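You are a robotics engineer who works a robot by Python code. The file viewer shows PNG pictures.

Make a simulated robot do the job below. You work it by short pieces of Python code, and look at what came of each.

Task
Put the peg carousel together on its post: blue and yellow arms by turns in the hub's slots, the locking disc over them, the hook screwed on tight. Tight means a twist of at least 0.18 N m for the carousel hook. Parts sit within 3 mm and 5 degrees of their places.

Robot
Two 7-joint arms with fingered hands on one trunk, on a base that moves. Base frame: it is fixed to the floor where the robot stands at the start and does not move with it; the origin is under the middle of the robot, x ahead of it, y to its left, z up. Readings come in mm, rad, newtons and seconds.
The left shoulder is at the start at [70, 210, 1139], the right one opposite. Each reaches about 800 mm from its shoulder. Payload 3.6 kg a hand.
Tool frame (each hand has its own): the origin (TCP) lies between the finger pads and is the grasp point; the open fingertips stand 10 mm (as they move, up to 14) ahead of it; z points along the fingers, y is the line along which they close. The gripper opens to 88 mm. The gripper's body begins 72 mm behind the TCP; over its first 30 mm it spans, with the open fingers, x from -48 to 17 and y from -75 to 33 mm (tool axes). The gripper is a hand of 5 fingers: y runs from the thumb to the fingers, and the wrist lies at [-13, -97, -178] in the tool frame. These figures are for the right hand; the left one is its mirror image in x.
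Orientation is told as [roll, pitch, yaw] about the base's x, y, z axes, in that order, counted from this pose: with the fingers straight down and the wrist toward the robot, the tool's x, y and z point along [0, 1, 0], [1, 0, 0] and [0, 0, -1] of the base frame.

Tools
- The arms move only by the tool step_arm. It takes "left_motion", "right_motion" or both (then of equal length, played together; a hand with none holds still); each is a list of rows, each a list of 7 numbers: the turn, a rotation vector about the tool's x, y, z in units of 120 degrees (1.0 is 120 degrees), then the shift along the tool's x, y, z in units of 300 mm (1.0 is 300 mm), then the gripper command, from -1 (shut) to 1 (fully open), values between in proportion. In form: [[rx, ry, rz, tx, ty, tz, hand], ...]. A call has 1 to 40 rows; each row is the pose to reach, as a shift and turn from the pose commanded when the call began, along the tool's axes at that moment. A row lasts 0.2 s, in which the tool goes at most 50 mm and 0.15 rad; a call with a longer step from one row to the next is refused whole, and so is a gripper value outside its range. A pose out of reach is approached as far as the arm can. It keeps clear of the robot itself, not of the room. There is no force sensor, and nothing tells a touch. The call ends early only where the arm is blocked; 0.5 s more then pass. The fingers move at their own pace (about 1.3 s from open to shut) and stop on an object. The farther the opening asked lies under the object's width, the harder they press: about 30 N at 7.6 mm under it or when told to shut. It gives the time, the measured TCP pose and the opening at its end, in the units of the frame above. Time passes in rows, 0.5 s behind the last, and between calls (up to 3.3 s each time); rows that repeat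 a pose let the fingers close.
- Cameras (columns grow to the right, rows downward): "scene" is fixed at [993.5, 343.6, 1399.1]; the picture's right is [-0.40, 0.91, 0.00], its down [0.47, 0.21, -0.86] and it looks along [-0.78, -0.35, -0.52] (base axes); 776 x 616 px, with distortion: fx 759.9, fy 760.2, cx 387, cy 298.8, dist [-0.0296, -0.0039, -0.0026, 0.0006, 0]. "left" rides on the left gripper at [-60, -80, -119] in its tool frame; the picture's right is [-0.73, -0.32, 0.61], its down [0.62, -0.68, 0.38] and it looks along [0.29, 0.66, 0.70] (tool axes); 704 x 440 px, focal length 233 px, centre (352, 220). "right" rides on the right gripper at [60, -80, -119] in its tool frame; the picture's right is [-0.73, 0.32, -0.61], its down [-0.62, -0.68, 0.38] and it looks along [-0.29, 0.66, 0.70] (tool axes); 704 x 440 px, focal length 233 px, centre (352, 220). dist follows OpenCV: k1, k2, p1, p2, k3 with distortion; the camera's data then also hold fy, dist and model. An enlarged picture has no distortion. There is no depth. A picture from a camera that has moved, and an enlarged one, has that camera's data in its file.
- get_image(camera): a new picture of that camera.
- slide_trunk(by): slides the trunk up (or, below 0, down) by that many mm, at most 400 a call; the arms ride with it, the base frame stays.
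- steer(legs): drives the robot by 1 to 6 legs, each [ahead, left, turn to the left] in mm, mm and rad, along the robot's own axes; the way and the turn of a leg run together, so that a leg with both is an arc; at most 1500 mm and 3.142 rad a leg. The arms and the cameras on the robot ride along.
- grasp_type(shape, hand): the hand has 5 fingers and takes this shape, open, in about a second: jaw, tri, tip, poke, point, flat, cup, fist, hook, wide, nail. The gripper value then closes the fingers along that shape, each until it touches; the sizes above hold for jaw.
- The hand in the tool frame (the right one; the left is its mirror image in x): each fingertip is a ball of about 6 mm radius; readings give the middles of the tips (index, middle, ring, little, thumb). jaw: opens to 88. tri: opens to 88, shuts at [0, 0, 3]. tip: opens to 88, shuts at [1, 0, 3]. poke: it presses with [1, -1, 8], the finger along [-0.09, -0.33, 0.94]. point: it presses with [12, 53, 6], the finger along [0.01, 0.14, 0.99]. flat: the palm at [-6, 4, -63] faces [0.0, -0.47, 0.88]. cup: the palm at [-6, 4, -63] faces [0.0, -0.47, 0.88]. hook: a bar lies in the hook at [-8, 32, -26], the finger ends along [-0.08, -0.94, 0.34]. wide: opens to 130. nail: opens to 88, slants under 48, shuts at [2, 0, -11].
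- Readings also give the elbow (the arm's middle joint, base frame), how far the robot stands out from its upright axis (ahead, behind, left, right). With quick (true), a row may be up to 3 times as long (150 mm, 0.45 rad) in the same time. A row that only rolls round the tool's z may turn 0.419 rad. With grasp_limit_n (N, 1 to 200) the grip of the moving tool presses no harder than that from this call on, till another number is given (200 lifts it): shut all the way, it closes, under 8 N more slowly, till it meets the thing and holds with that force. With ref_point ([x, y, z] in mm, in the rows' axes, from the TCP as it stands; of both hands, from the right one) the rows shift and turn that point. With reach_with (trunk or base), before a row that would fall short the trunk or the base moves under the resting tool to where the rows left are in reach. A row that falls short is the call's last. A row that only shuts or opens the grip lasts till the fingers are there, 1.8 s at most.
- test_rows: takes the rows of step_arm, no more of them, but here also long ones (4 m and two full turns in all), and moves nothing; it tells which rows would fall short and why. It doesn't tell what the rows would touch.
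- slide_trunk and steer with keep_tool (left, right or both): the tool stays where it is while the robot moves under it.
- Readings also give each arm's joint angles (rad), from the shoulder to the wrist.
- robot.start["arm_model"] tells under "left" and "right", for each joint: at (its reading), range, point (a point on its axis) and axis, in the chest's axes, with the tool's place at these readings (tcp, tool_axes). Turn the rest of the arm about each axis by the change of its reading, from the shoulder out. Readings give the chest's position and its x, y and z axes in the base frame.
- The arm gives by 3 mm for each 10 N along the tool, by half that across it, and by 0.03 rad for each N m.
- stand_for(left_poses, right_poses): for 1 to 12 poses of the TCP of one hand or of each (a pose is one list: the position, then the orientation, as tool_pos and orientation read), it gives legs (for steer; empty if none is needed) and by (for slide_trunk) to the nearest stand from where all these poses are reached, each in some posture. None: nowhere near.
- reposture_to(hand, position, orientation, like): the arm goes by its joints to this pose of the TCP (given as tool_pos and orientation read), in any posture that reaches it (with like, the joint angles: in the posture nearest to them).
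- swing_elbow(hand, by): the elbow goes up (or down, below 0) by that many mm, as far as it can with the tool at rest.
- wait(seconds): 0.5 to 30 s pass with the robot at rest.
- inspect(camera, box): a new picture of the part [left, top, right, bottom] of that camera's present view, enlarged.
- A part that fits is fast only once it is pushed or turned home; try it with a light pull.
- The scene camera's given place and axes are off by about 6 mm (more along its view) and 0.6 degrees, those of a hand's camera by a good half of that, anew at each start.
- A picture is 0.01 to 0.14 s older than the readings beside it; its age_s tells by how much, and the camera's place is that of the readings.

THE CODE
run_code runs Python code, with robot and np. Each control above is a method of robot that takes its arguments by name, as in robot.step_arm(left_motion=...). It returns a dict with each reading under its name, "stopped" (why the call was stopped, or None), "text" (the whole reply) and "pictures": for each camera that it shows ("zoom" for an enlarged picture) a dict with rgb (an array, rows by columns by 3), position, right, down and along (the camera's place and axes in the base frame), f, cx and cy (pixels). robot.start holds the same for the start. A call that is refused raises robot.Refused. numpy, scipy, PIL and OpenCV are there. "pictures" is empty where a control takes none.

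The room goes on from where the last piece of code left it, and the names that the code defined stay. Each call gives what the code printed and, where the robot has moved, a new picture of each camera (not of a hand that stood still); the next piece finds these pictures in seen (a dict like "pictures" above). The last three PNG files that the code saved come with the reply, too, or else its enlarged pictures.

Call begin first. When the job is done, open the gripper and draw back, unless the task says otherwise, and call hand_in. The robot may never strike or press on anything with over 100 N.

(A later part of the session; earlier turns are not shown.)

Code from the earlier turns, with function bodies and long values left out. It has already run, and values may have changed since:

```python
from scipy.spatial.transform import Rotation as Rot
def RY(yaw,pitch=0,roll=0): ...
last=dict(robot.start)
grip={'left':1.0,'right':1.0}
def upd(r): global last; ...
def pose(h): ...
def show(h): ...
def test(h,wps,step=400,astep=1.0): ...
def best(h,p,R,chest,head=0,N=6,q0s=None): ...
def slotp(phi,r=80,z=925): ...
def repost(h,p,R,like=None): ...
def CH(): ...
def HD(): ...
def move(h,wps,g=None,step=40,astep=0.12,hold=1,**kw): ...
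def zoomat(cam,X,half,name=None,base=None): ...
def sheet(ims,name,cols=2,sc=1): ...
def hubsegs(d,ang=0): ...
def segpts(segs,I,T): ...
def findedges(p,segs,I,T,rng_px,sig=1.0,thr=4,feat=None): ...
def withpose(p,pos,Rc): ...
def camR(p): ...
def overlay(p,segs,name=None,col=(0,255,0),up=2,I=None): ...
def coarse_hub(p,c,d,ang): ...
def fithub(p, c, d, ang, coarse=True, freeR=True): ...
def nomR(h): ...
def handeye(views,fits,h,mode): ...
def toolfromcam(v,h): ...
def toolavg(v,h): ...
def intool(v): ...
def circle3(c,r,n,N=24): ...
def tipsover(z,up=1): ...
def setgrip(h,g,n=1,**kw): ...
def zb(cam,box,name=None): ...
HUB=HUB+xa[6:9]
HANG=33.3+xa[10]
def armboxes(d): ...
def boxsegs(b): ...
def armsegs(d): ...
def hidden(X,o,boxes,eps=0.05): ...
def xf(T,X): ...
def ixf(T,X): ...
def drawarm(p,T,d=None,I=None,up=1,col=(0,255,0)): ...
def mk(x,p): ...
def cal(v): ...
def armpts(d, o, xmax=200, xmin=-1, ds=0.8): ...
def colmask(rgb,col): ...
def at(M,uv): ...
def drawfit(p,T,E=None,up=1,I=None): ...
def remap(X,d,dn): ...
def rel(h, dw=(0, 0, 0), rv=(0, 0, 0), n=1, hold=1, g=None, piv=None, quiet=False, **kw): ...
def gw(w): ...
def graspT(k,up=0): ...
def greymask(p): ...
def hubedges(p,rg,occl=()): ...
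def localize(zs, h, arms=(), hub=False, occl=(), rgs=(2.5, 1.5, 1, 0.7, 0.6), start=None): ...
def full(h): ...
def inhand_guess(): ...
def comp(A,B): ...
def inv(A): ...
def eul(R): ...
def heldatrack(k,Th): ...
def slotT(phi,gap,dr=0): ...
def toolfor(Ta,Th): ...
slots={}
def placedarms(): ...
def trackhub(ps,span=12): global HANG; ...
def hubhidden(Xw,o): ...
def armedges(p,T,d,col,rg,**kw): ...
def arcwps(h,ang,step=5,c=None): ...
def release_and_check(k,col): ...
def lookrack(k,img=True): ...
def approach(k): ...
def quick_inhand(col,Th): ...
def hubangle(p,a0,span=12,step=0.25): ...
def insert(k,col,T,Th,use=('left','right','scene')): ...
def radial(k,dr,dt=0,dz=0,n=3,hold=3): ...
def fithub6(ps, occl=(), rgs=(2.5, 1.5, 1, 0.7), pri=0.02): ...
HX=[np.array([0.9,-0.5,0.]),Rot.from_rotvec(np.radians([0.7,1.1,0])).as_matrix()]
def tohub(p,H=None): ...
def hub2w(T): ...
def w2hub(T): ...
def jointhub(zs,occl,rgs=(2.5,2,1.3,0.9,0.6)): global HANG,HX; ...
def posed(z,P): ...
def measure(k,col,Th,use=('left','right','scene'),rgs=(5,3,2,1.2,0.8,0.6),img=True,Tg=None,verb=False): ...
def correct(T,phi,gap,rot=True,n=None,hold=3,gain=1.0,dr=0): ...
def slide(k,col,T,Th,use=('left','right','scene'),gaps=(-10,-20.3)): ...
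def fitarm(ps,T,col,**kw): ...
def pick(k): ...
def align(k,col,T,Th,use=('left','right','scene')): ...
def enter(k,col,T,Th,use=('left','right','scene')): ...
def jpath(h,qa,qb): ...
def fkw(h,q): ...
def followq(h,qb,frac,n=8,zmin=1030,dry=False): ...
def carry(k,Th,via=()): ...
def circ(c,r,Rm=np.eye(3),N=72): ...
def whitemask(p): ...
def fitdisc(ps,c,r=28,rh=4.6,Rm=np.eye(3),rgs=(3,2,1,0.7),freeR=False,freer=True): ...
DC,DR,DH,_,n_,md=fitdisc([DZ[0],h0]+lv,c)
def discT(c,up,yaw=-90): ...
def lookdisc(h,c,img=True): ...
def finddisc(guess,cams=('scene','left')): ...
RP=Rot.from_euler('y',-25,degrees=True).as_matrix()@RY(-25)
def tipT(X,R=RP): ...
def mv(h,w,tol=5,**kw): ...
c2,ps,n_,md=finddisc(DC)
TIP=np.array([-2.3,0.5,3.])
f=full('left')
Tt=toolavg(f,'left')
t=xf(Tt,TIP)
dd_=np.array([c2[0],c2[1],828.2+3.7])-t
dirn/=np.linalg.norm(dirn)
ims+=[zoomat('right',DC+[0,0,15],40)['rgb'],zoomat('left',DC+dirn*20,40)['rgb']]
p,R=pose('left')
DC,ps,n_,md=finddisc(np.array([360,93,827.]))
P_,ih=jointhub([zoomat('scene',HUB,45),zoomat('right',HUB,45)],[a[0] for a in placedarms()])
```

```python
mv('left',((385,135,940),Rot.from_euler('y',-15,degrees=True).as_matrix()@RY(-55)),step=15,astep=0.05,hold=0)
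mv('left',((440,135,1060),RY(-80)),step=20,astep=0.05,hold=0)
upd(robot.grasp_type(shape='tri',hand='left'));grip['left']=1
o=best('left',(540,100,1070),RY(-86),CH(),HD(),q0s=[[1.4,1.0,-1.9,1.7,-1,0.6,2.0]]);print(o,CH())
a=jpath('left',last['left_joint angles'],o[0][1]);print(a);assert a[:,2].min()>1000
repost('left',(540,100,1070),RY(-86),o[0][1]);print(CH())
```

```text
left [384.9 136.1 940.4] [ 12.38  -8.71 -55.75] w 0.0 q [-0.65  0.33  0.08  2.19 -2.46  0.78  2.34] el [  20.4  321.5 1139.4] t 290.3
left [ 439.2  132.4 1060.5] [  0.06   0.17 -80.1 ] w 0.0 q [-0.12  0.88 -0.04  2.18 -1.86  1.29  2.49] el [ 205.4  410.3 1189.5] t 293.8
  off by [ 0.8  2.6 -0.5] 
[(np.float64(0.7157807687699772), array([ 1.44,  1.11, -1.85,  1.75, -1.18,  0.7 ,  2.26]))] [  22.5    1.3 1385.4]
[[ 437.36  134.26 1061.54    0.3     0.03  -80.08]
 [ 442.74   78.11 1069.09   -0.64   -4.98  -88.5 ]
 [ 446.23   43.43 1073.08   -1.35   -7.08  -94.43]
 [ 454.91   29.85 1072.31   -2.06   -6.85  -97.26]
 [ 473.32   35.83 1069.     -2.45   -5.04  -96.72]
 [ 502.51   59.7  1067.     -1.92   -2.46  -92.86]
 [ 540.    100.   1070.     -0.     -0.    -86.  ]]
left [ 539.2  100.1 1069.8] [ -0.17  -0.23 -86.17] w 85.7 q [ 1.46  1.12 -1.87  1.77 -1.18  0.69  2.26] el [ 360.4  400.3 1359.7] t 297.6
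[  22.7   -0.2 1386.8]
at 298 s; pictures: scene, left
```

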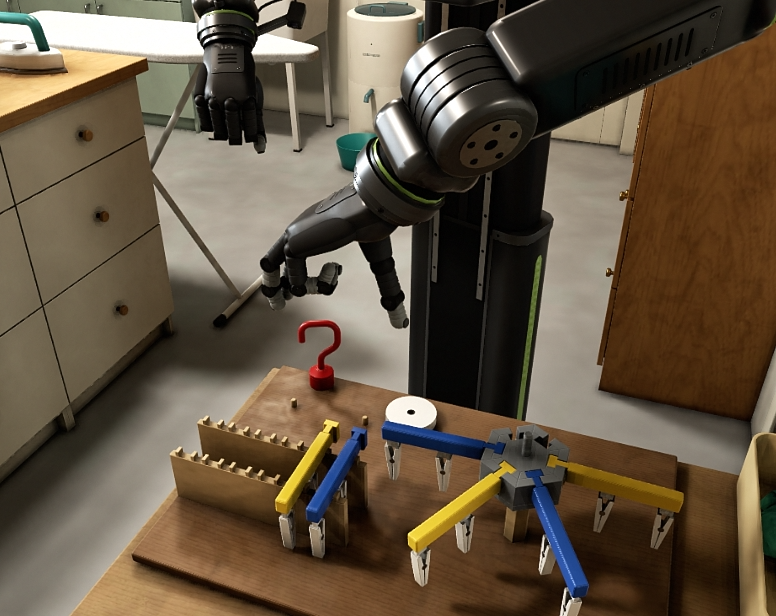

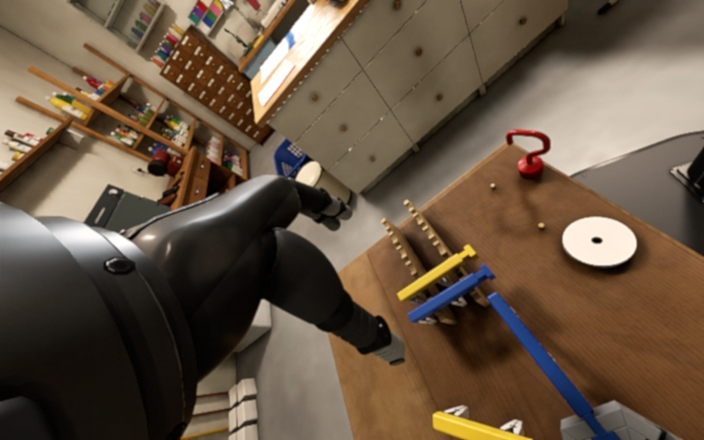

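```python
d,rv_=approach(1)
assert np.abs(d[:2]).max()<1.3 and 2<d[2]<5
Th=pick(1)
```

```text
left [ 539.2   99.9 1069.8] [ -0.17  -0.23 -86.17] w 85.7 q [ 1.46  1.12 -1.86  1.77 -1.18  0.69  2.26] el [ 360.4  400.3 1359.7] t 297.8
left [535.4  60.1 937.8] [  0.11   0.11 -86.4 ] w 17.5 q [ 1.15  0.86 -1.85  1.48 -1.15  0.47  2.1 ] el [ 388.2  340.6 1286.4] t 299.6
left [536.4  61.2 909.3] [  0.11   0.11 -86.4 ] w 16.3 q [ 1.07  0.81 -1.81  1.38 -1.1   0.47  2.  ] el [ 386.7  330.5 1268.8] t 300.7
grasp top minus TCP [ -1.38  -1.67 -19.28] turn needed [-0.02  0.07  0.03] {'n': 642, 'med': 0.068, 'dp': array([-0.5 ,  0.9 , -0.11]), 'dr': array([-0.07,  0.07,  0.02])}
grasp top minus TCP [-0.4   0.33 -9.92] turn needed [-0.03  0.02 -0.46] {'n': 615, 'med': 0.067, 'dp': array([0.24, 0.76, 0.49]), 'dr': array([-0.04, -0.04, -0.07])}
left [534.4  60.2 886.6] [  0.     0.11 -85.77] w 16.3 q [ 1.    0.78 -1.78  1.31 -1.07  0.46  1.94] el [ 385.1  319.7 1252.8] t 304.2
grasp top minus TCP [ 0.58 -0.5   3.09] turn needed [-0.04  0.05 -0.42] {'n': 594, 'med': 0.07, 'dp': array([0.09, 0.94, 0.32]), 'dr': array([-0.03, -0.06, -0.09])}
left [534.7  59.9 886.8] [  0.     0.11 -85.77] w 7.8 q [ 1.    0.78 -1.78  1.31 -1.07  0.46  1.94] el [ 385.1  319.7 1252.8] t 305.8
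  tips [[-6.6, 9.8, 2.9], [6.5, 9.5, 3.5], [21.0, -6.1, -52.1], [29.4, -7.3, -56.3], [-0.2, -9.8, 3.0]]
{'n': 318, 'med': 0.087, 'dp': array([-0.38,  0.17,  0.51]), 'dr': array([-0.03, -0.02, -0.09])}
in hand vs nominal [ 0.28 -0.4   1.63] [-0.2   1.16  0.56] [138, 91] 0.053 width 7.7
at 307 s; pictures: scene, left, sh.png
```

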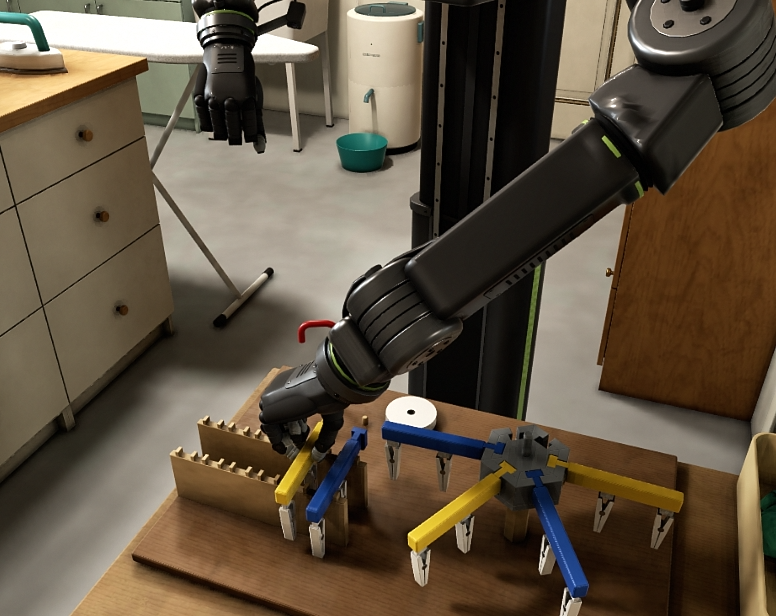

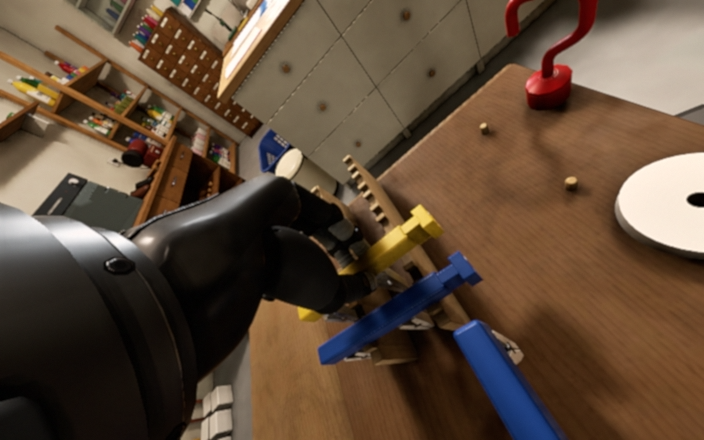

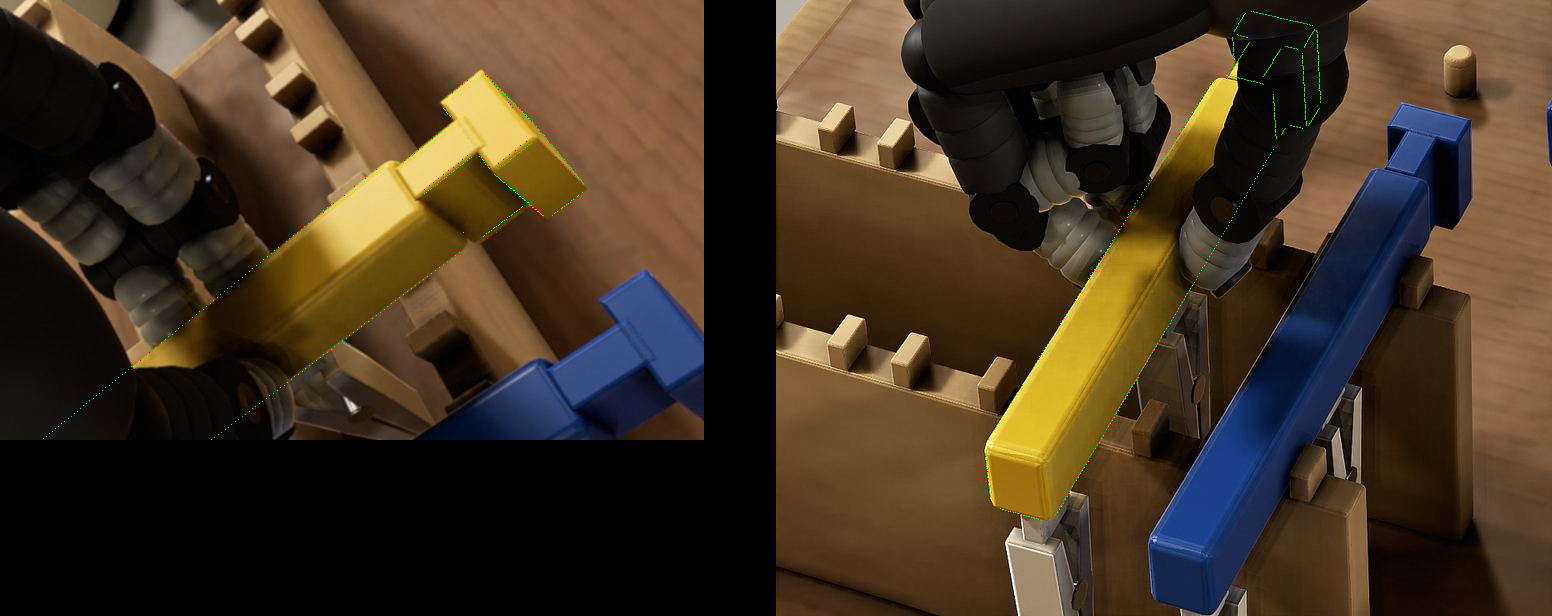

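```python
K=-3
carry(K,Th,via=[((540,130,1010),RY(-125)),((486,160,1005),RY(-176)),((440,175,1002),RY(-210))])
T,Th,b,D=measure(K,'y',Th,use=('left','scene'),verb=True);print(CH())
```

```text
every row is in reach
left [ 540.5  130.3 1011.3] [   0.11   -0.11 -125.25] w 7.7 q [ 1.25  0.93 -1.72  1.35 -0.97  1.15  1.38] el [ 388.5  356.4 1315.5] t 311.5
left [ 486.5  158.5 1004. ] [   0.     -0.11 -175.96] w 7.7 q [ 1.52  0.81 -2.17  1.47 -1.    1.36  0.76] el [ 417.9  324.2 1352.8] t 314.1
left [ 440.   173.6 1001.6] [ -0.17  -0.23 150.11] w 7.7 q [ 1.62  0.76 -2.33  1.73 -1.25  1.38  0.55] el [ 422.7  312.5 1371.3] t 316.0
left [ 413.4  206.6 1012.6] [  3.15  -0.86 123.01] w 7.4 q [ 1.68  0.78 -2.46  1.94 -1.5   1.39  0.31] el [ 417.8  322.7 1399.2] t 317.7
left [418.5 208.5 958. ] [  3.21  -1.15 122.61] w 7.4 q [ 1.52  0.71 -2.45  1.78 -1.54  1.3   0.28] el [ 425.   302.8 1360.1] t 319.6
   {'n': [173, 178], 'med': 0.043, 'dp': {'left': array([-0.69, -0.72, -1.35])}}
 hub 33.63 [1.58 0.12 0.23] [-0.31  2.13] foot(rad,tan,gap) [ 0.11  1.27 18.07] rpy [ 1.67  2.43 -0.45] [147, 178] 0.055 | hand [ 0.61 -0.64  3.7 ] [1.91 3.72 0.59] w 7.4
[  24.3   -0.2 1398.3]
at 320 s; pictures: scene, left, sh.png
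```

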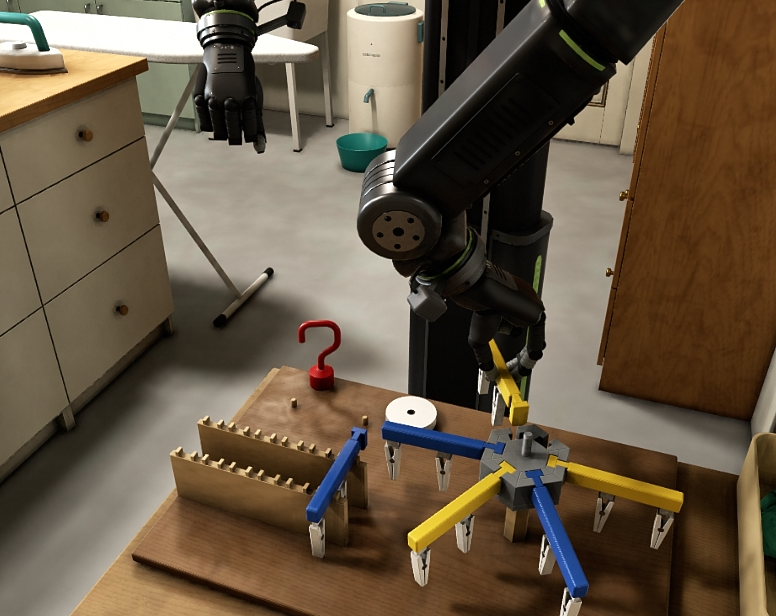

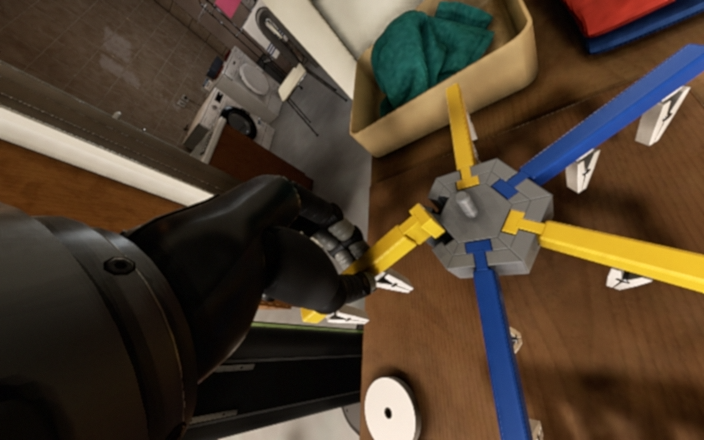

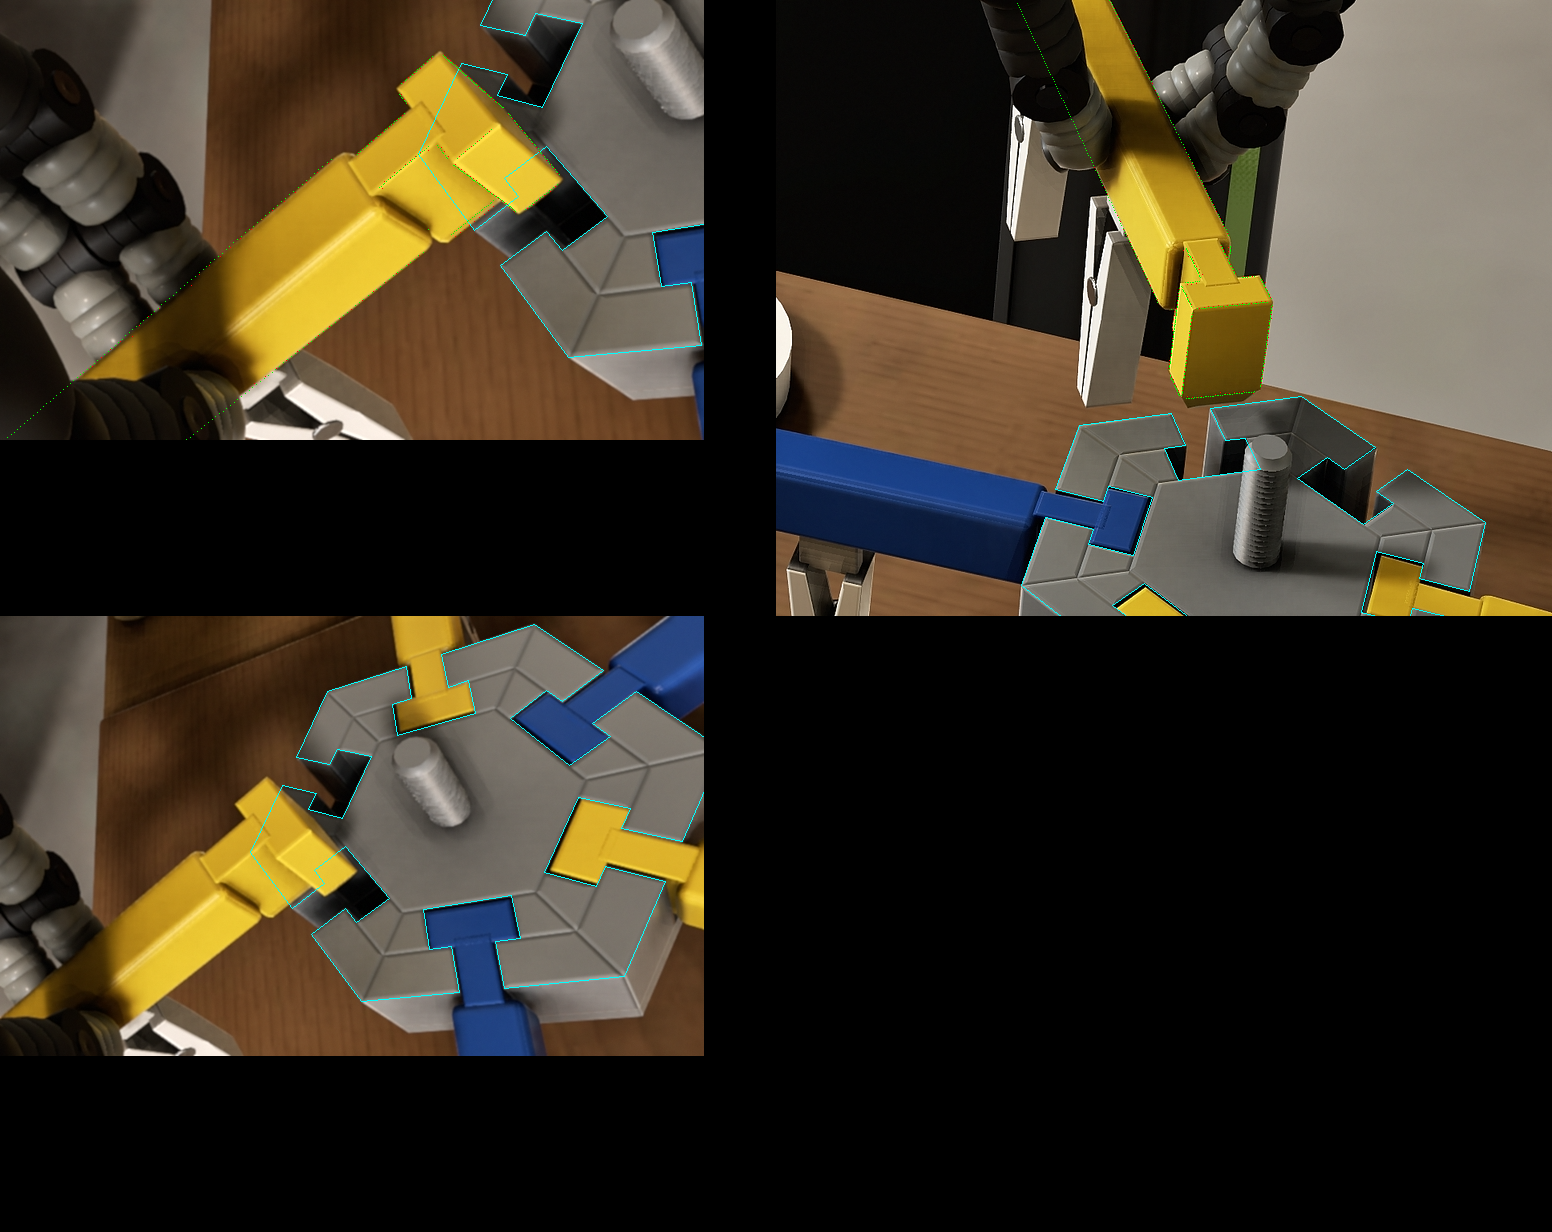

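```python
U=('left','scene')
T,Th,b,D,ok=align(K,'y',T,Th,U)
if ok: T,Th,b,D,ok=enter(K,'y',T,Th,U)
if ok: T,Th,b,D=slide(K,'y',T,Th,U)
show('left')
```

```text
hub 33.64 [1.68 0.14 0.26] [-0.29  2.22] foot(rad,tan,gap) [-0.62 -0.87  7.09] rpy [0.42 0.25 0.17] [148, 167] 0.059 | hand [ 0.6  -0.7   3.68] [2.07 3.76 0.66] w 7.4
 hub 33.67 [1.59 0.12 0.19] [-0.28  2.22] foot(rad,tan,gap) [-0.21 -0.51  5.82] rpy [-0.78 -1.6   1.1 ] [150, 166] 0.046 | hand [ 0.29 -1.14  2.35] [0.84 1.85 1.57] w 7.2
 hub 33.63 [1.67 0.12 0.23] [-0.25  2.23] foot(rad,tan,gap) [-0.23 -0.05  7.29] rpy [ 0.02  0.07 -0.06] [150, 170] 0.054 | hand [ 0.36 -1.28  2.23] [0.99 2.08 1.52] w 7.2
 hub 33.91 [1.91 0.24 0.33] [-0.45  2.62] foot(rad,tan,gap) [ 1.37 -0.17  0.53] rpy [ 0.2   0.39 -0.28] [150, 161] 0.059 | hand [ 0.4  -1.89  1.33] [1.1  1.94 1.62] w 7.2
 hub 34.03 [1.81 0.26 0.21] [-0.55  2.77] foot(rad,tan,gap) [-0.13 -0.58 -2.52] rpy [ 0.4   0.84 -0.59] [114, 141] 0.051 | hand [ 0.44 -1.79  1.42] [1.3  2.17 1.36] w 7.2
 hub 33.58 [1.7  0.11 0.21] [-0.07  2.41] foot(rad,tan,gap) [-0.43 -0.08 -9.78] rpy [-0.41  0.08  0.1 ] [102, 117] 0.037 | hand [ 0.4  -1.24  2.38] [0.4  2.04 1.65] w 7.2
 hub 33.60 [1.82 0.16 0.31] [-0.04  2.41] foot(rad,tan,gap) [ -0.68   0.06 -18.88] rpy [-0.37  0.66 -0.1 ] [63, 56] 0.028 | hand [ 0.39 -1.04  2.96] [0.4  2.63 1.48] w 7.2
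left [417.7 210.3 921.2] [  4.01  -1.95 121.98] w 7.2 q [ 1.42  0.65 -2.44  1.65 -1.54  1.26  0.23] el [ 428.3  287.3 1335.6] t 329.9
at 330 s; pictures: scene, left, sh.png
```

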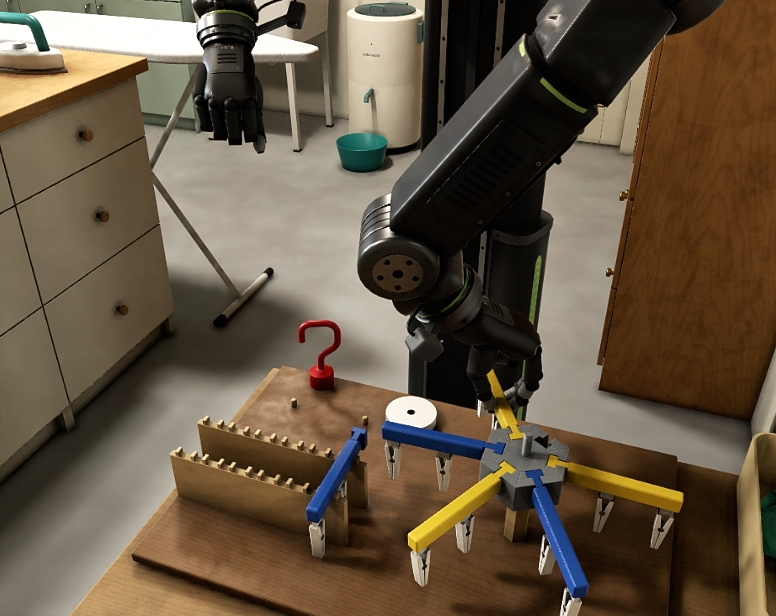

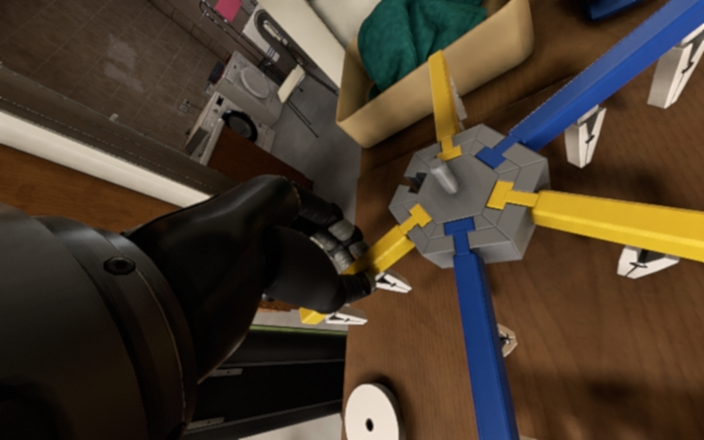

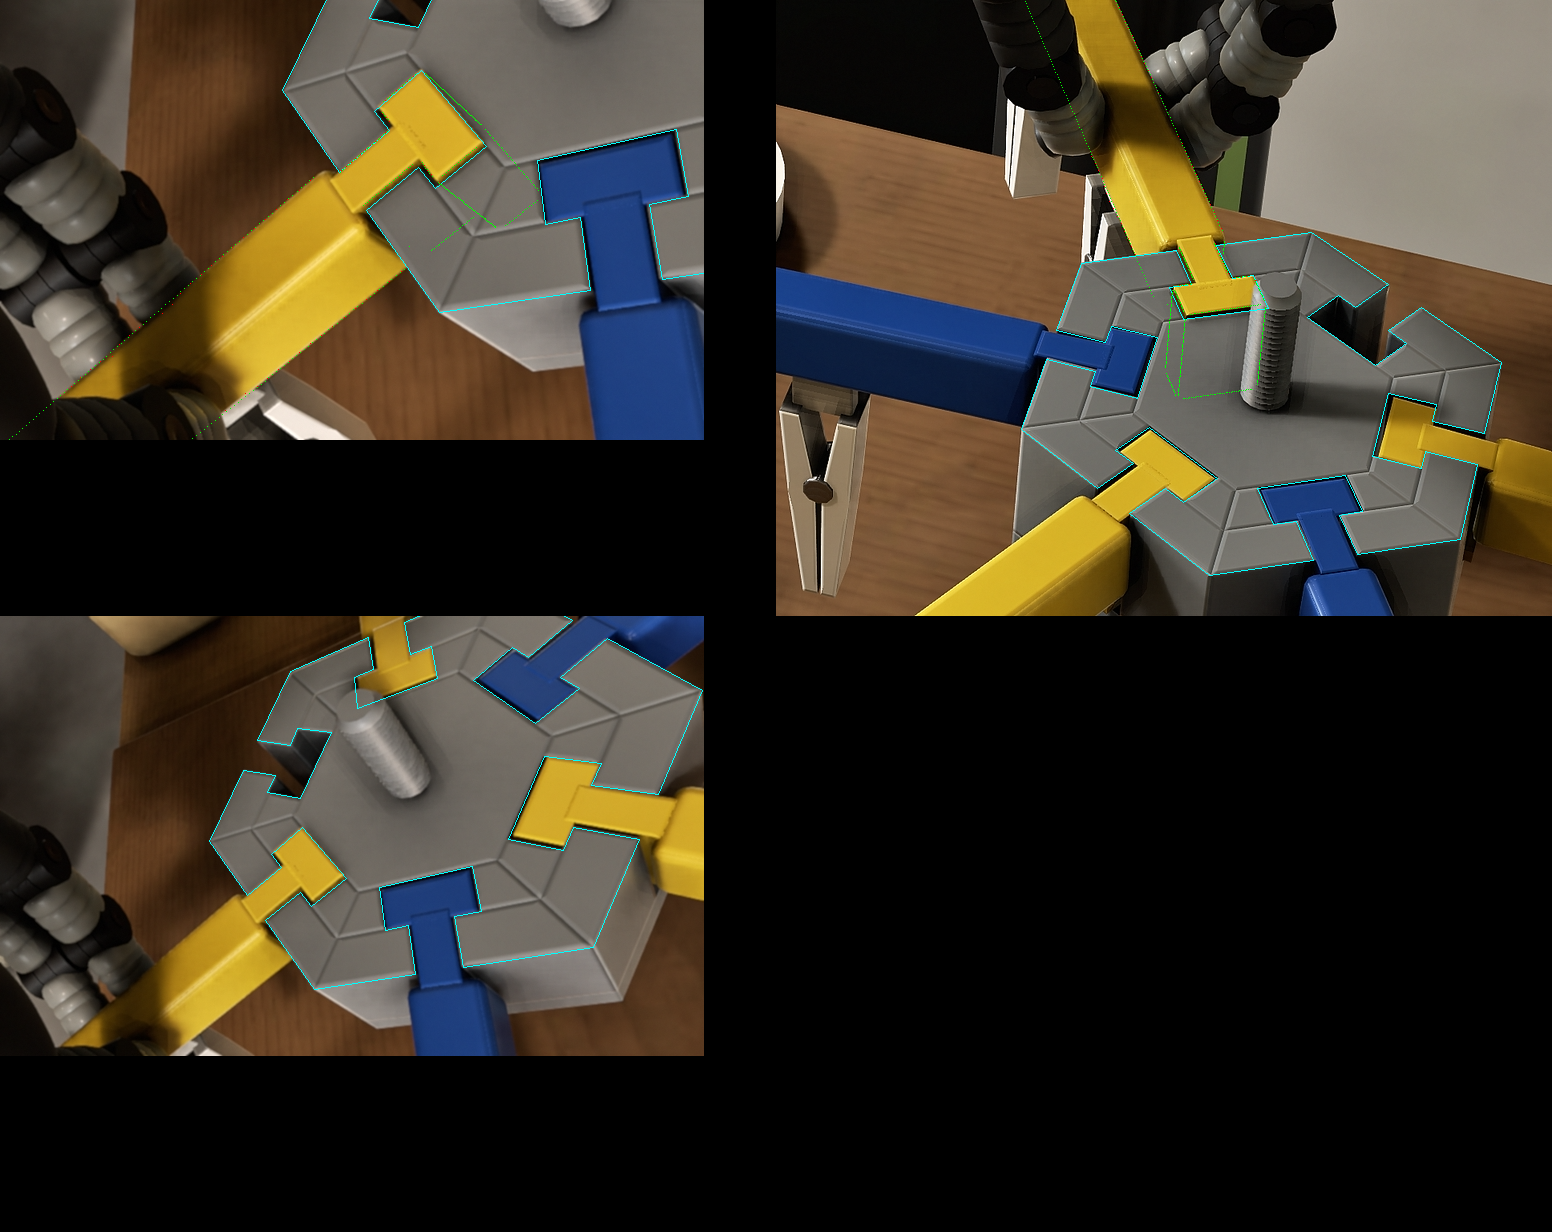

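```python
rel('left',(0,0,-1.3),n=2,hold=3,quiet=True)
T,Th,b,D=measure(K,'y',Th,U,img=False)
setgrip('left',gw(26),3)
rel('left',(0,0,30),n=4,hold=2,quiet=True)
_=measure(K,'y',Th,U,Tg=slotT(HANG+60*K,-20));slots[K]='y'
rel('left',(0,0,50),n=4,hold=0)
P2=slotp(153.6,77,920)+[5,-1,0];R2=RY(63.6)
for xy,hd in [((23,0),-15),((23,0),0),((0,-100),0),((0,-200),0),((0,-200),15),((0,-300),15),((23,-100),-15),((23,-200),-15),((60,-200),0)]:
    ch=np.array([*xy,1395.]);s=f'{xy} {hd}: '
    for z in (920,1010):
        o=best('left',(P2[0],P2[1],z),R2,ch,hd,N=14);keep=[]
        for m,q in o:
            if m>0.05 and q[5]<0 and all(np.abs(q-k[1]).max()>0.6 for k in keep): keep.append((m,q))
        s+=f'\n   z{z} '+' | '.join(f'{m:.2f} {q}' for m,q in keep[:3])
    print(s)
```

```text
hub 33.64 [1.89 0.1  0.37] [0.04 2.36] foot(rad,tan,gap) [ -1.13   0.6  -19.85] rpy [-0.36  1.39 -0.29] [47, 45] 0.038 | hand [ 0.16 -0.97  3.71] [0.36 3.46 1.33] w 7.2
left [418.2 209.4 920.4] [  4.01  -1.89 121.98] w 25.4 q [ 1.41  0.65 -2.44  1.65 -1.54  1.26  0.23] el [ 424.9  286.9 1337.3] t 332.8
  tips [[-8.7, 18.5, 3.2], [6.3, 19.3, 4.2], [21.1, -5.5, -47.4], [30.2, -5.9, -51.5], [-0.2, -19.9, 3.2]]
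 hub 33.53 [ 1.48 -0.48  0.29] [0.94 1.78] foot(rad,tan,gap) [ -0.61   0.38 -19.73] rpy [0.01 2.66 0.17] [55, 78] 0.028 | hand [ -0.09   0.67 -25.68] [0.25 5.75 1.69] w 25.4
left [417.7 209.  999.1] [  4.01  -1.89 121.98] w 25.4 q [ 1.62  0.76 -2.44  1.87 -1.5   1.38  0.27] el [ 420.5  312.  1391.2] t 335.5
(23, 0) -15: 
   z920 0.16 [-0.28 -0.25  0.43  2.02 -0.6  -1.26  0.93] | 0.05 [ 1.32  1.01 -2.47  2.02  0.54 -1.36  2.95]
   z1010 
(23, 0) 0: 
   z920 0.15 [-0.16 -0.25  0.18  1.88 -0.71 -1.26  0.92]
   z1010 
(0, -100) 0: 
   z920 0.24 [ 1.32  0.96 -2.32  1.76  0.54 -1.17  2.54] | 0.24 [ 0.   -0.16  0.46  1.76 -0.54 -1.17  0.68] | 0.08 [ 1.43 -0.33  2.49  1.76  0.12 -0.38 -1.71]
   z1010 0.13 [ 1.66  1.1  -2.44  2.02  0.65 -1.29  2.43] | 0.07 [ 0.16 -0.33  0.59  2.02 -0.62 -1.34  0.37]
(0, -200) 0: 
   z920 0.44 [ 1.18  1.17 -2.12  1.6   0.49 -0.97  2.28] | 0.34 [ 0.16 -0.06  0.74  1.6  -0.4  -1.08  0.42] | 0.27 [ 1.31 -0.13  2.3   1.6  -0.3  -0.45 -1.34]
   z1010 0.30 [ 1.55  1.35 -2.27  1.85  0.6  -1.11  2.1 ] | 0.26 [ 1.59 -0.15  2.31  1.85 -0.45 -0.5  -1.4 ] | 0.17 [ 0.4  -0.23  0.95  1.85 -0.52 -1.24  0.06]
(0, -200) 15: 
   z920 0.44 [ 1.25  0.8  -2.13  1.42  0.6  -0.97  2.14] | 0.34 [ 0.26 -0.06  0.37  1.42 -0.48 -1.08  0.56] | 0.12 [ 1.42 -0.28  2.44  1.42 -0.15 -0.22 -1.69]
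   z1010 0.33 [ 1.55  0.92 -2.24  1.68  0.72 -1.09  2.07] | 0.16 [ 0.38 -0.24  0.54  1.68 -0.58 -1.25  0.27]
(0, -300) 15: 
   z920 0.66 [ 1.12  0.88 -1.91  1.12  0.68 -0.76  1.8 ] | 0.48 [ 0.46  0.08  0.57  1.12 -0.41 -0.94  0.38] | 0.33 [ 1.28 -0.07  2.24  1.12 -0.9  -0.27 -0.91]
   z1010 0.51 [ 1.42  1.03 -2.05  1.41  0.78 -0.9   1.74] | 0.29 [ 0.61 -0.11  0.82  1.41 -0.55 -1.12  0.06] | 0.28 [ 1.56 -0.12  2.29  1.41 -0.95 -0.34 -1.04]
(23, -100) -15: 
   z920 0.23 [ 1.2   1.34 -2.33  1.94  0.37 -1.18  2.7 ] | 0.21 [ 1.22 -0.2   2.36  1.94 -0.06 -0.64 -1.29] | 0.08 [ 2.88  1.83  2.48  1.94  0.26 -1.29  2.35]
   z1010 0.23 [ 1.5  -0.18  2.34  2.21 -0.22 -0.72 -1.37] | 0.07 [ 0.1  -0.33  0.99  2.21 -0.44 -1.34  0.24] | 0.06 [-1.09  2.43 -0.33  2.21  0.45 -0.89 -2.94]
(23, -200) -15: 
   z920 0.50 [ 0.46  1.52 -1.57  1.75  0.33 -0.91  2.5 ] | 0.40 [ 1.03  0.    2.16  1.75 -0.28 -0.75 -1.04] | 0.33 [ 0.02 -0.07  1.11  1.75 -0.22 -1.08  0.29]
   z1010 0.50 [ 0.    1.81 -1.06  2.01  0.46 -0.91  2.49] | 0.44 [ 1.3   0.04  2.13  2.01 -0.44 -0.87 -1.17] | 0.13 [-1.03  2.32 -0.58  2.01  0.2  -0.67 -2.88]
(60, -200) 0: 
   z920 0.40 [ 1.15  1.3  -2.16  1.77  0.35 -1.01  2.39] | 0.32 [-0.02 -0.09  0.76  1.77 -0.28 -1.1   0.39]
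   z1010 0.26 [ 1.54  1.53 -2.3   2.03  0.47 -1.15  2.12] | 0.26 [ 1.55 -0.14  2.3   2.03 -0.33 -0.7  -1.52]
at 335 s; pictures: scene, left, sh.png
```

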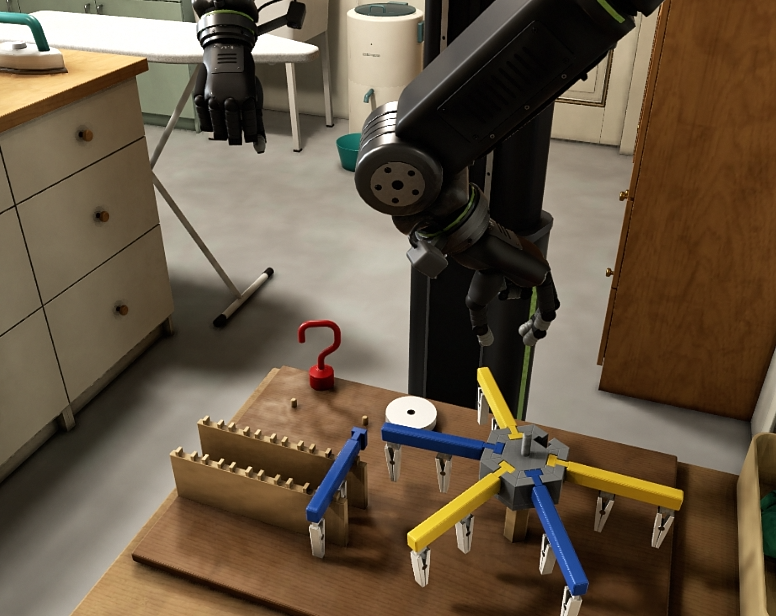

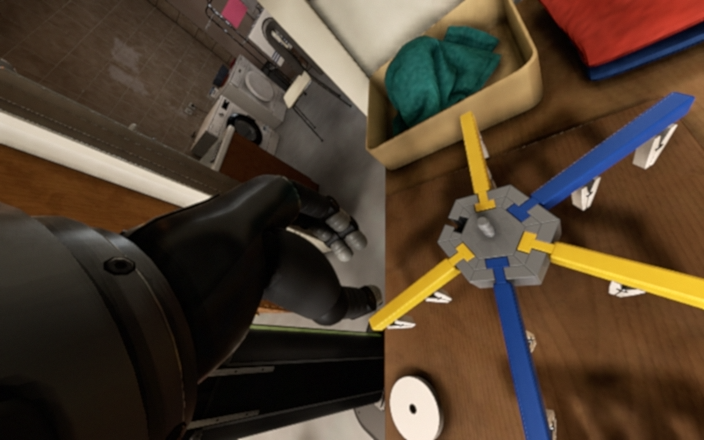

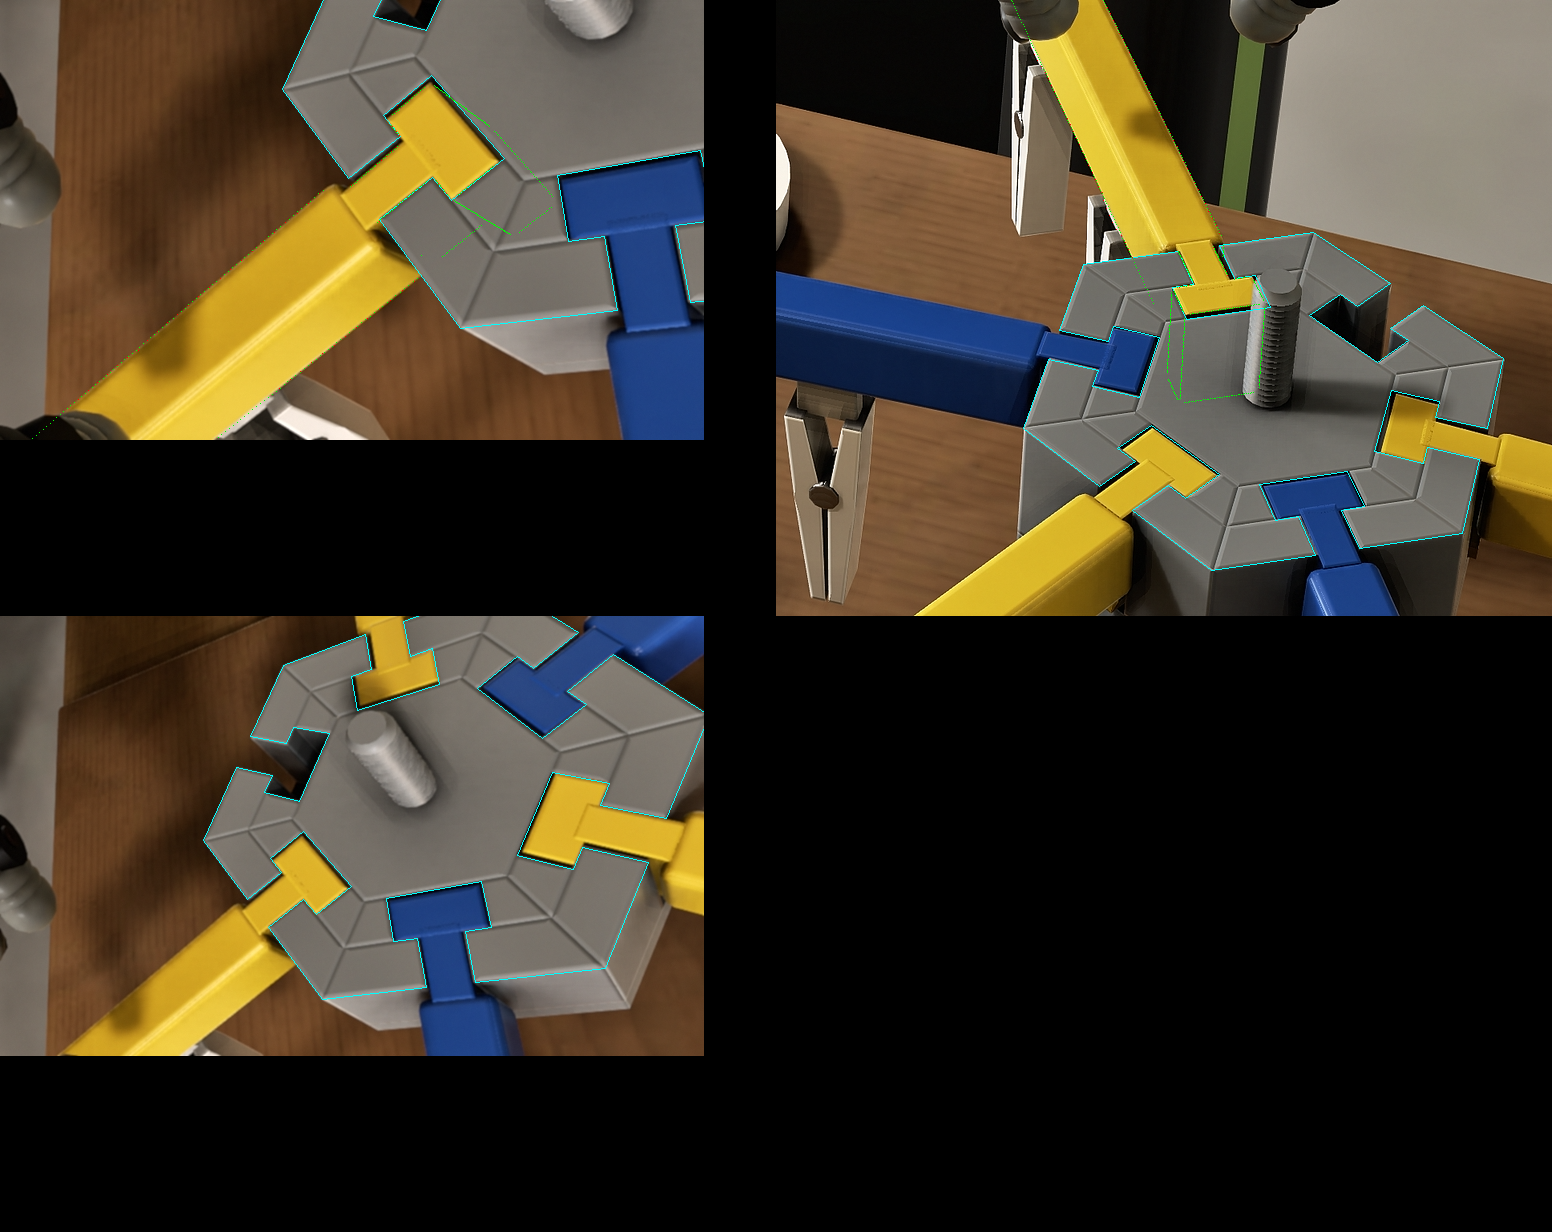

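```python
for w in [((440,175,1002),RY(-210)),((486,160,1005),RY(-176)),((540,130,1010),RY(-125))]:
    mv('left',w,step=25,astep=0.09,hold=0)
d,rv_=approach(0)
assert np.abs(d[:2]).max()<1.5 and 1.8<d[2]<5
Th=pick(0)
```

```text
left [ 438.5  176.1 1003.4] [ -0.29   0.11 150.17] w 25.4 q [ 1.58  0.75 -2.33  1.71 -1.26  1.36  0.54] el [ 421.4  308.5 1382.8] t 337.2
  off by [ 1.5 -1.1 -1.4] 
left [ 488.4  159.4 1004.5] [   0.11   -0.46 -175.96] w 25.4 q [ 1.51  0.77 -2.23  1.42 -0.95  1.32  0.71] el [ 418.1  309.5 1368.2] t 339.3
  off by [-2.4  0.6  0.5] 
left [ 539.   130.5 1009.5] [   0.06    0.11 -125.36] w 25.4 q [ 1.47  0.85 -2.15  1.33 -0.69  1.    1.21] el [ 411.5  336.8 1366.9] t 341.8
left [ 538.5  129.8 1010.4] [   0.06    0.06 -125.02] w 25.4 q [ 1.47  0.85 -2.15  1.33 -0.69  0.99  1.22] el [ 405.8  338.9 1363.1] t 342.3
left [532.3  92.3 936.5] [  0.17   0.   -86.52] w 16.0 q [ 1.31  0.84 -2.18  1.45 -0.64  0.36  1.68] el [ 402.4  334.9 1328. ] t 344.4
  off by [ 0.95 -2.3   0.69] 
left [535.4  88.3 909.4] [  0.17  -0.11 -86.  ] w 16.0 q [ 1.21  0.8  -2.11  1.34 -0.6   0.38  1.61] el [ 400.   323.5 1306.2] t 345.5
  off by [-2.15  1.7  -0.21] 
grasp top minus TCP [ -1.82   1.35 -21.12] turn needed [ 0.05  0.09 -0.16] {'n': 330, 'med': 0.042, 'dp': array([-0.42,  0.64,  1.08]), 'dr': array([-0.  ,  0.04, -0.07])}
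grasp top minus TCP [ 0.73  0.52 -9.78] turn needed [-0.04 -0.01 -0.06] {'n': 315, 'med': 0.065, 'dp': array([0.03, 0.67, 0.5 ]), 'dr': array([-0.02,  0.02, -0.04])}
left [532.5  88.6 885.7] [  0.06   0.06 -86.06] w 16.0 q [ 1.11  0.76 -2.04  1.25 -0.58  0.39  1.54] el [ 396.   316.7 1283.1] t 349.7
grasp top minus TCP [-0.05 -0.23  3.29] turn needed [-0.04  0.02 -0.08] {'n': 310, 'med': 0.064, 'dp': array([0.66, 1.6 , 1.07]), 'dr': array([-0.02, -0.  , -0.09])}
left [532.4  88.3 885.6] [ -0.06   0.06 -86.06] w 7.8 q [ 1.11  0.76 -2.04  1.25 -0.58  0.39  1.54] el [ 396.   316.7 1283.1] t 351.2
  tips [[-7.5, 8.1, 3.8], [6.9, 8.4, 2.6], [20.8, -5.6, -51.2], [29.7, -6.9, -56.0], [-0.4, -10.3, 1.8]]
in hand vs nominal [0.54 2.79 1.37] [ 0.68 -0.56 -1.44] [119, 103] 0.083 width 7.8
at 353 s; pictures: scene, left, sh.png
```

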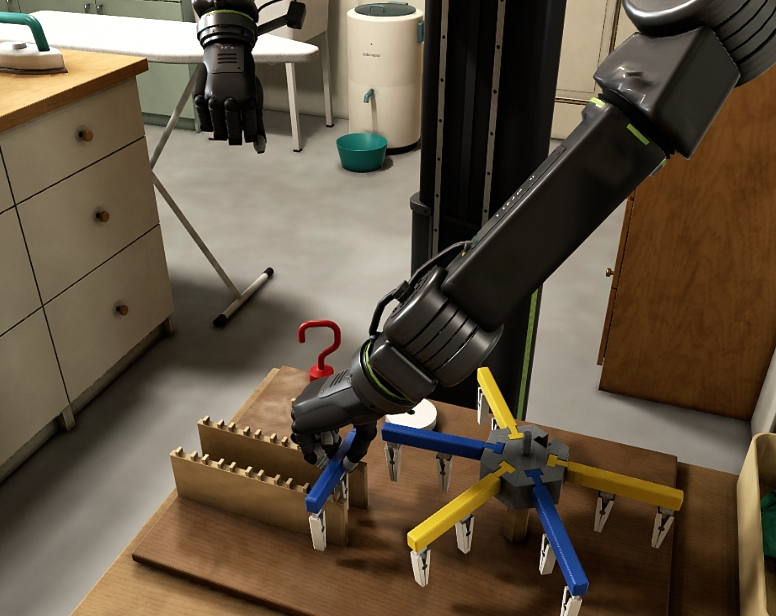

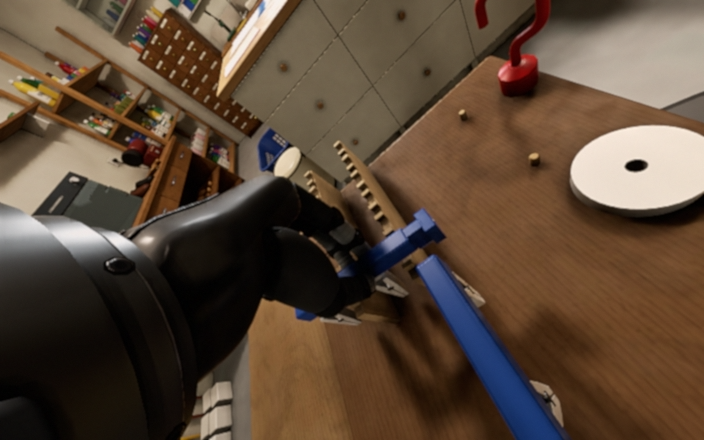

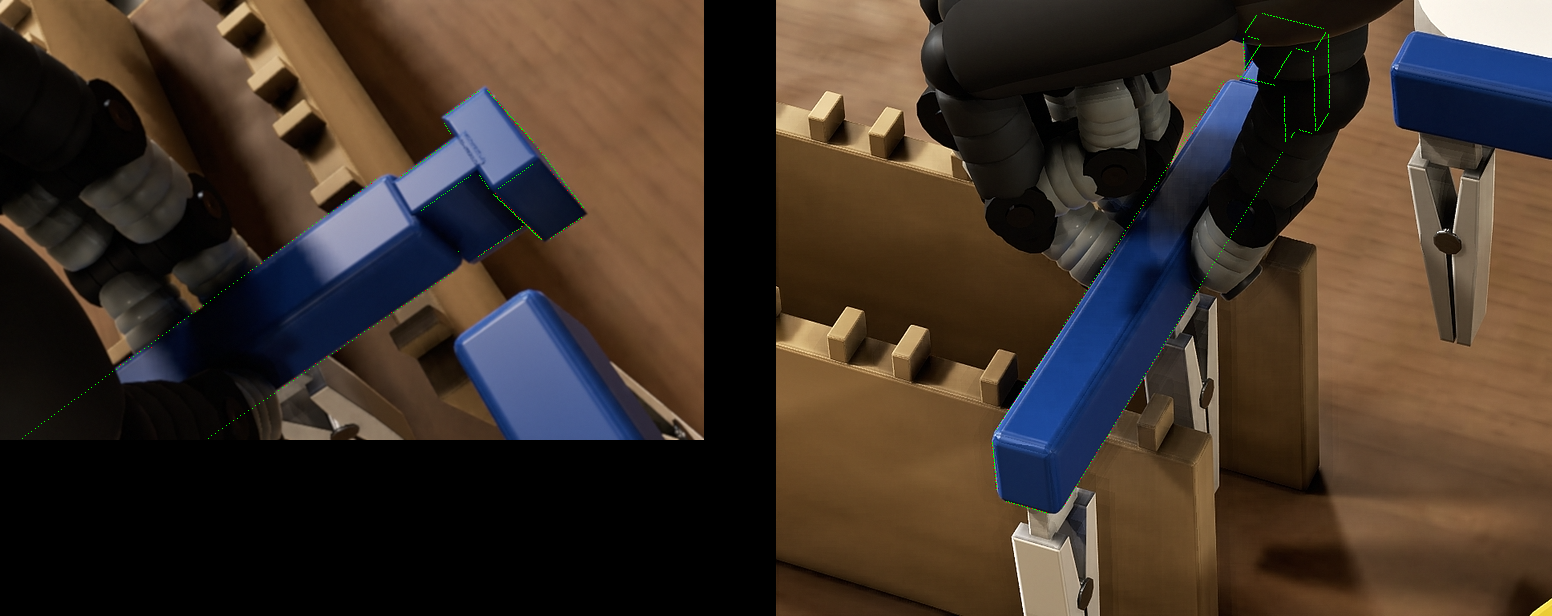

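```python
rel('left',(0,0,115),n=10,hold=0)
mv('left',((560,280,1070),RY(-60)),step=25,astep=0.06,hold=0)
qt=np.array([1.6,1.72,-2.2,2.12,0.45,-0.68,1.35])
print(jpath('left',last['left_joint angles'],qt))
followq('left',qt,0.3,6);followq('left',qt,0.45,6)
assert last['left_joint angles'][5]<0 and abs(last['left_joint angles'][4])<1
followq('left',[1.35,1.75,-1.95,2.14,0.45,-0.68,1.35],1,8);print(CH(),last['stands out'])
```

```text
left [ 533.4   90.1 1012.2] [  0.06   0.06 -86.23] w 7.8 q [ 1.6   0.92 -2.33  1.66 -0.76  0.37  1.91] el [ 396.7  355.1 1391.1] t 355.0
left [ 559.9  279.6 1069.5] [ -0.06  -0.23 -60.1 ] w 7.8 q [ 1.7   1.45 -2.2   1.66 -0.97  0.59  2.12] el [ 278.1  459.8 1388.6] t 357.3
[[ 559.58  281.17 1071.74    0.21   -0.31  -59.97]
 [ 572.23  254.16 1089.59   -0.04  -12.35  -52.58]
 [ 584.32  247.55 1104.93   -1.44  -20.35  -41.88]
 [ 589.79  258.3  1110.55   -3.72  -23.39  -28.99]
 [ 582.13  279.77 1103.21   -5.44  -21.1   -15.99]
 [ 556.15  303.7  1084.68   -5.21  -13.98   -4.85]
 [ 509.59  322.47 1061.32   -2.74   -2.92    3.58]]
left [ 583.1  246.  1100.2] [ -1.32 -18.79 -44.46] w 7.9 q [ 1.59  1.53 -2.11  1.8  -0.58  0.22  1.92] el [ 258.6  469.8 1385.6] t 359.7
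left [ 588.1  272.  1106.1] [ -5.04 -22.4  -20.05] w 7.7 q [ 1.48  1.61 -2.06  1.93 -0.24 -0.19  1.79] el [ 234.5  478.5 1387. ] t 362.0
left [ 506.6  335.8 1073.3] [-1.26 -2.98  4.07] w 5.3 q [ 1.3   1.74 -1.91  2.14  0.45 -0.67  1.36] el [ 196.4  489.5 1401.2] t 364.4
[  22.     1.4 1403. ] [422.0, 267.0, 582.0, 459.0]
at 364 s; pictures: scene, left
```

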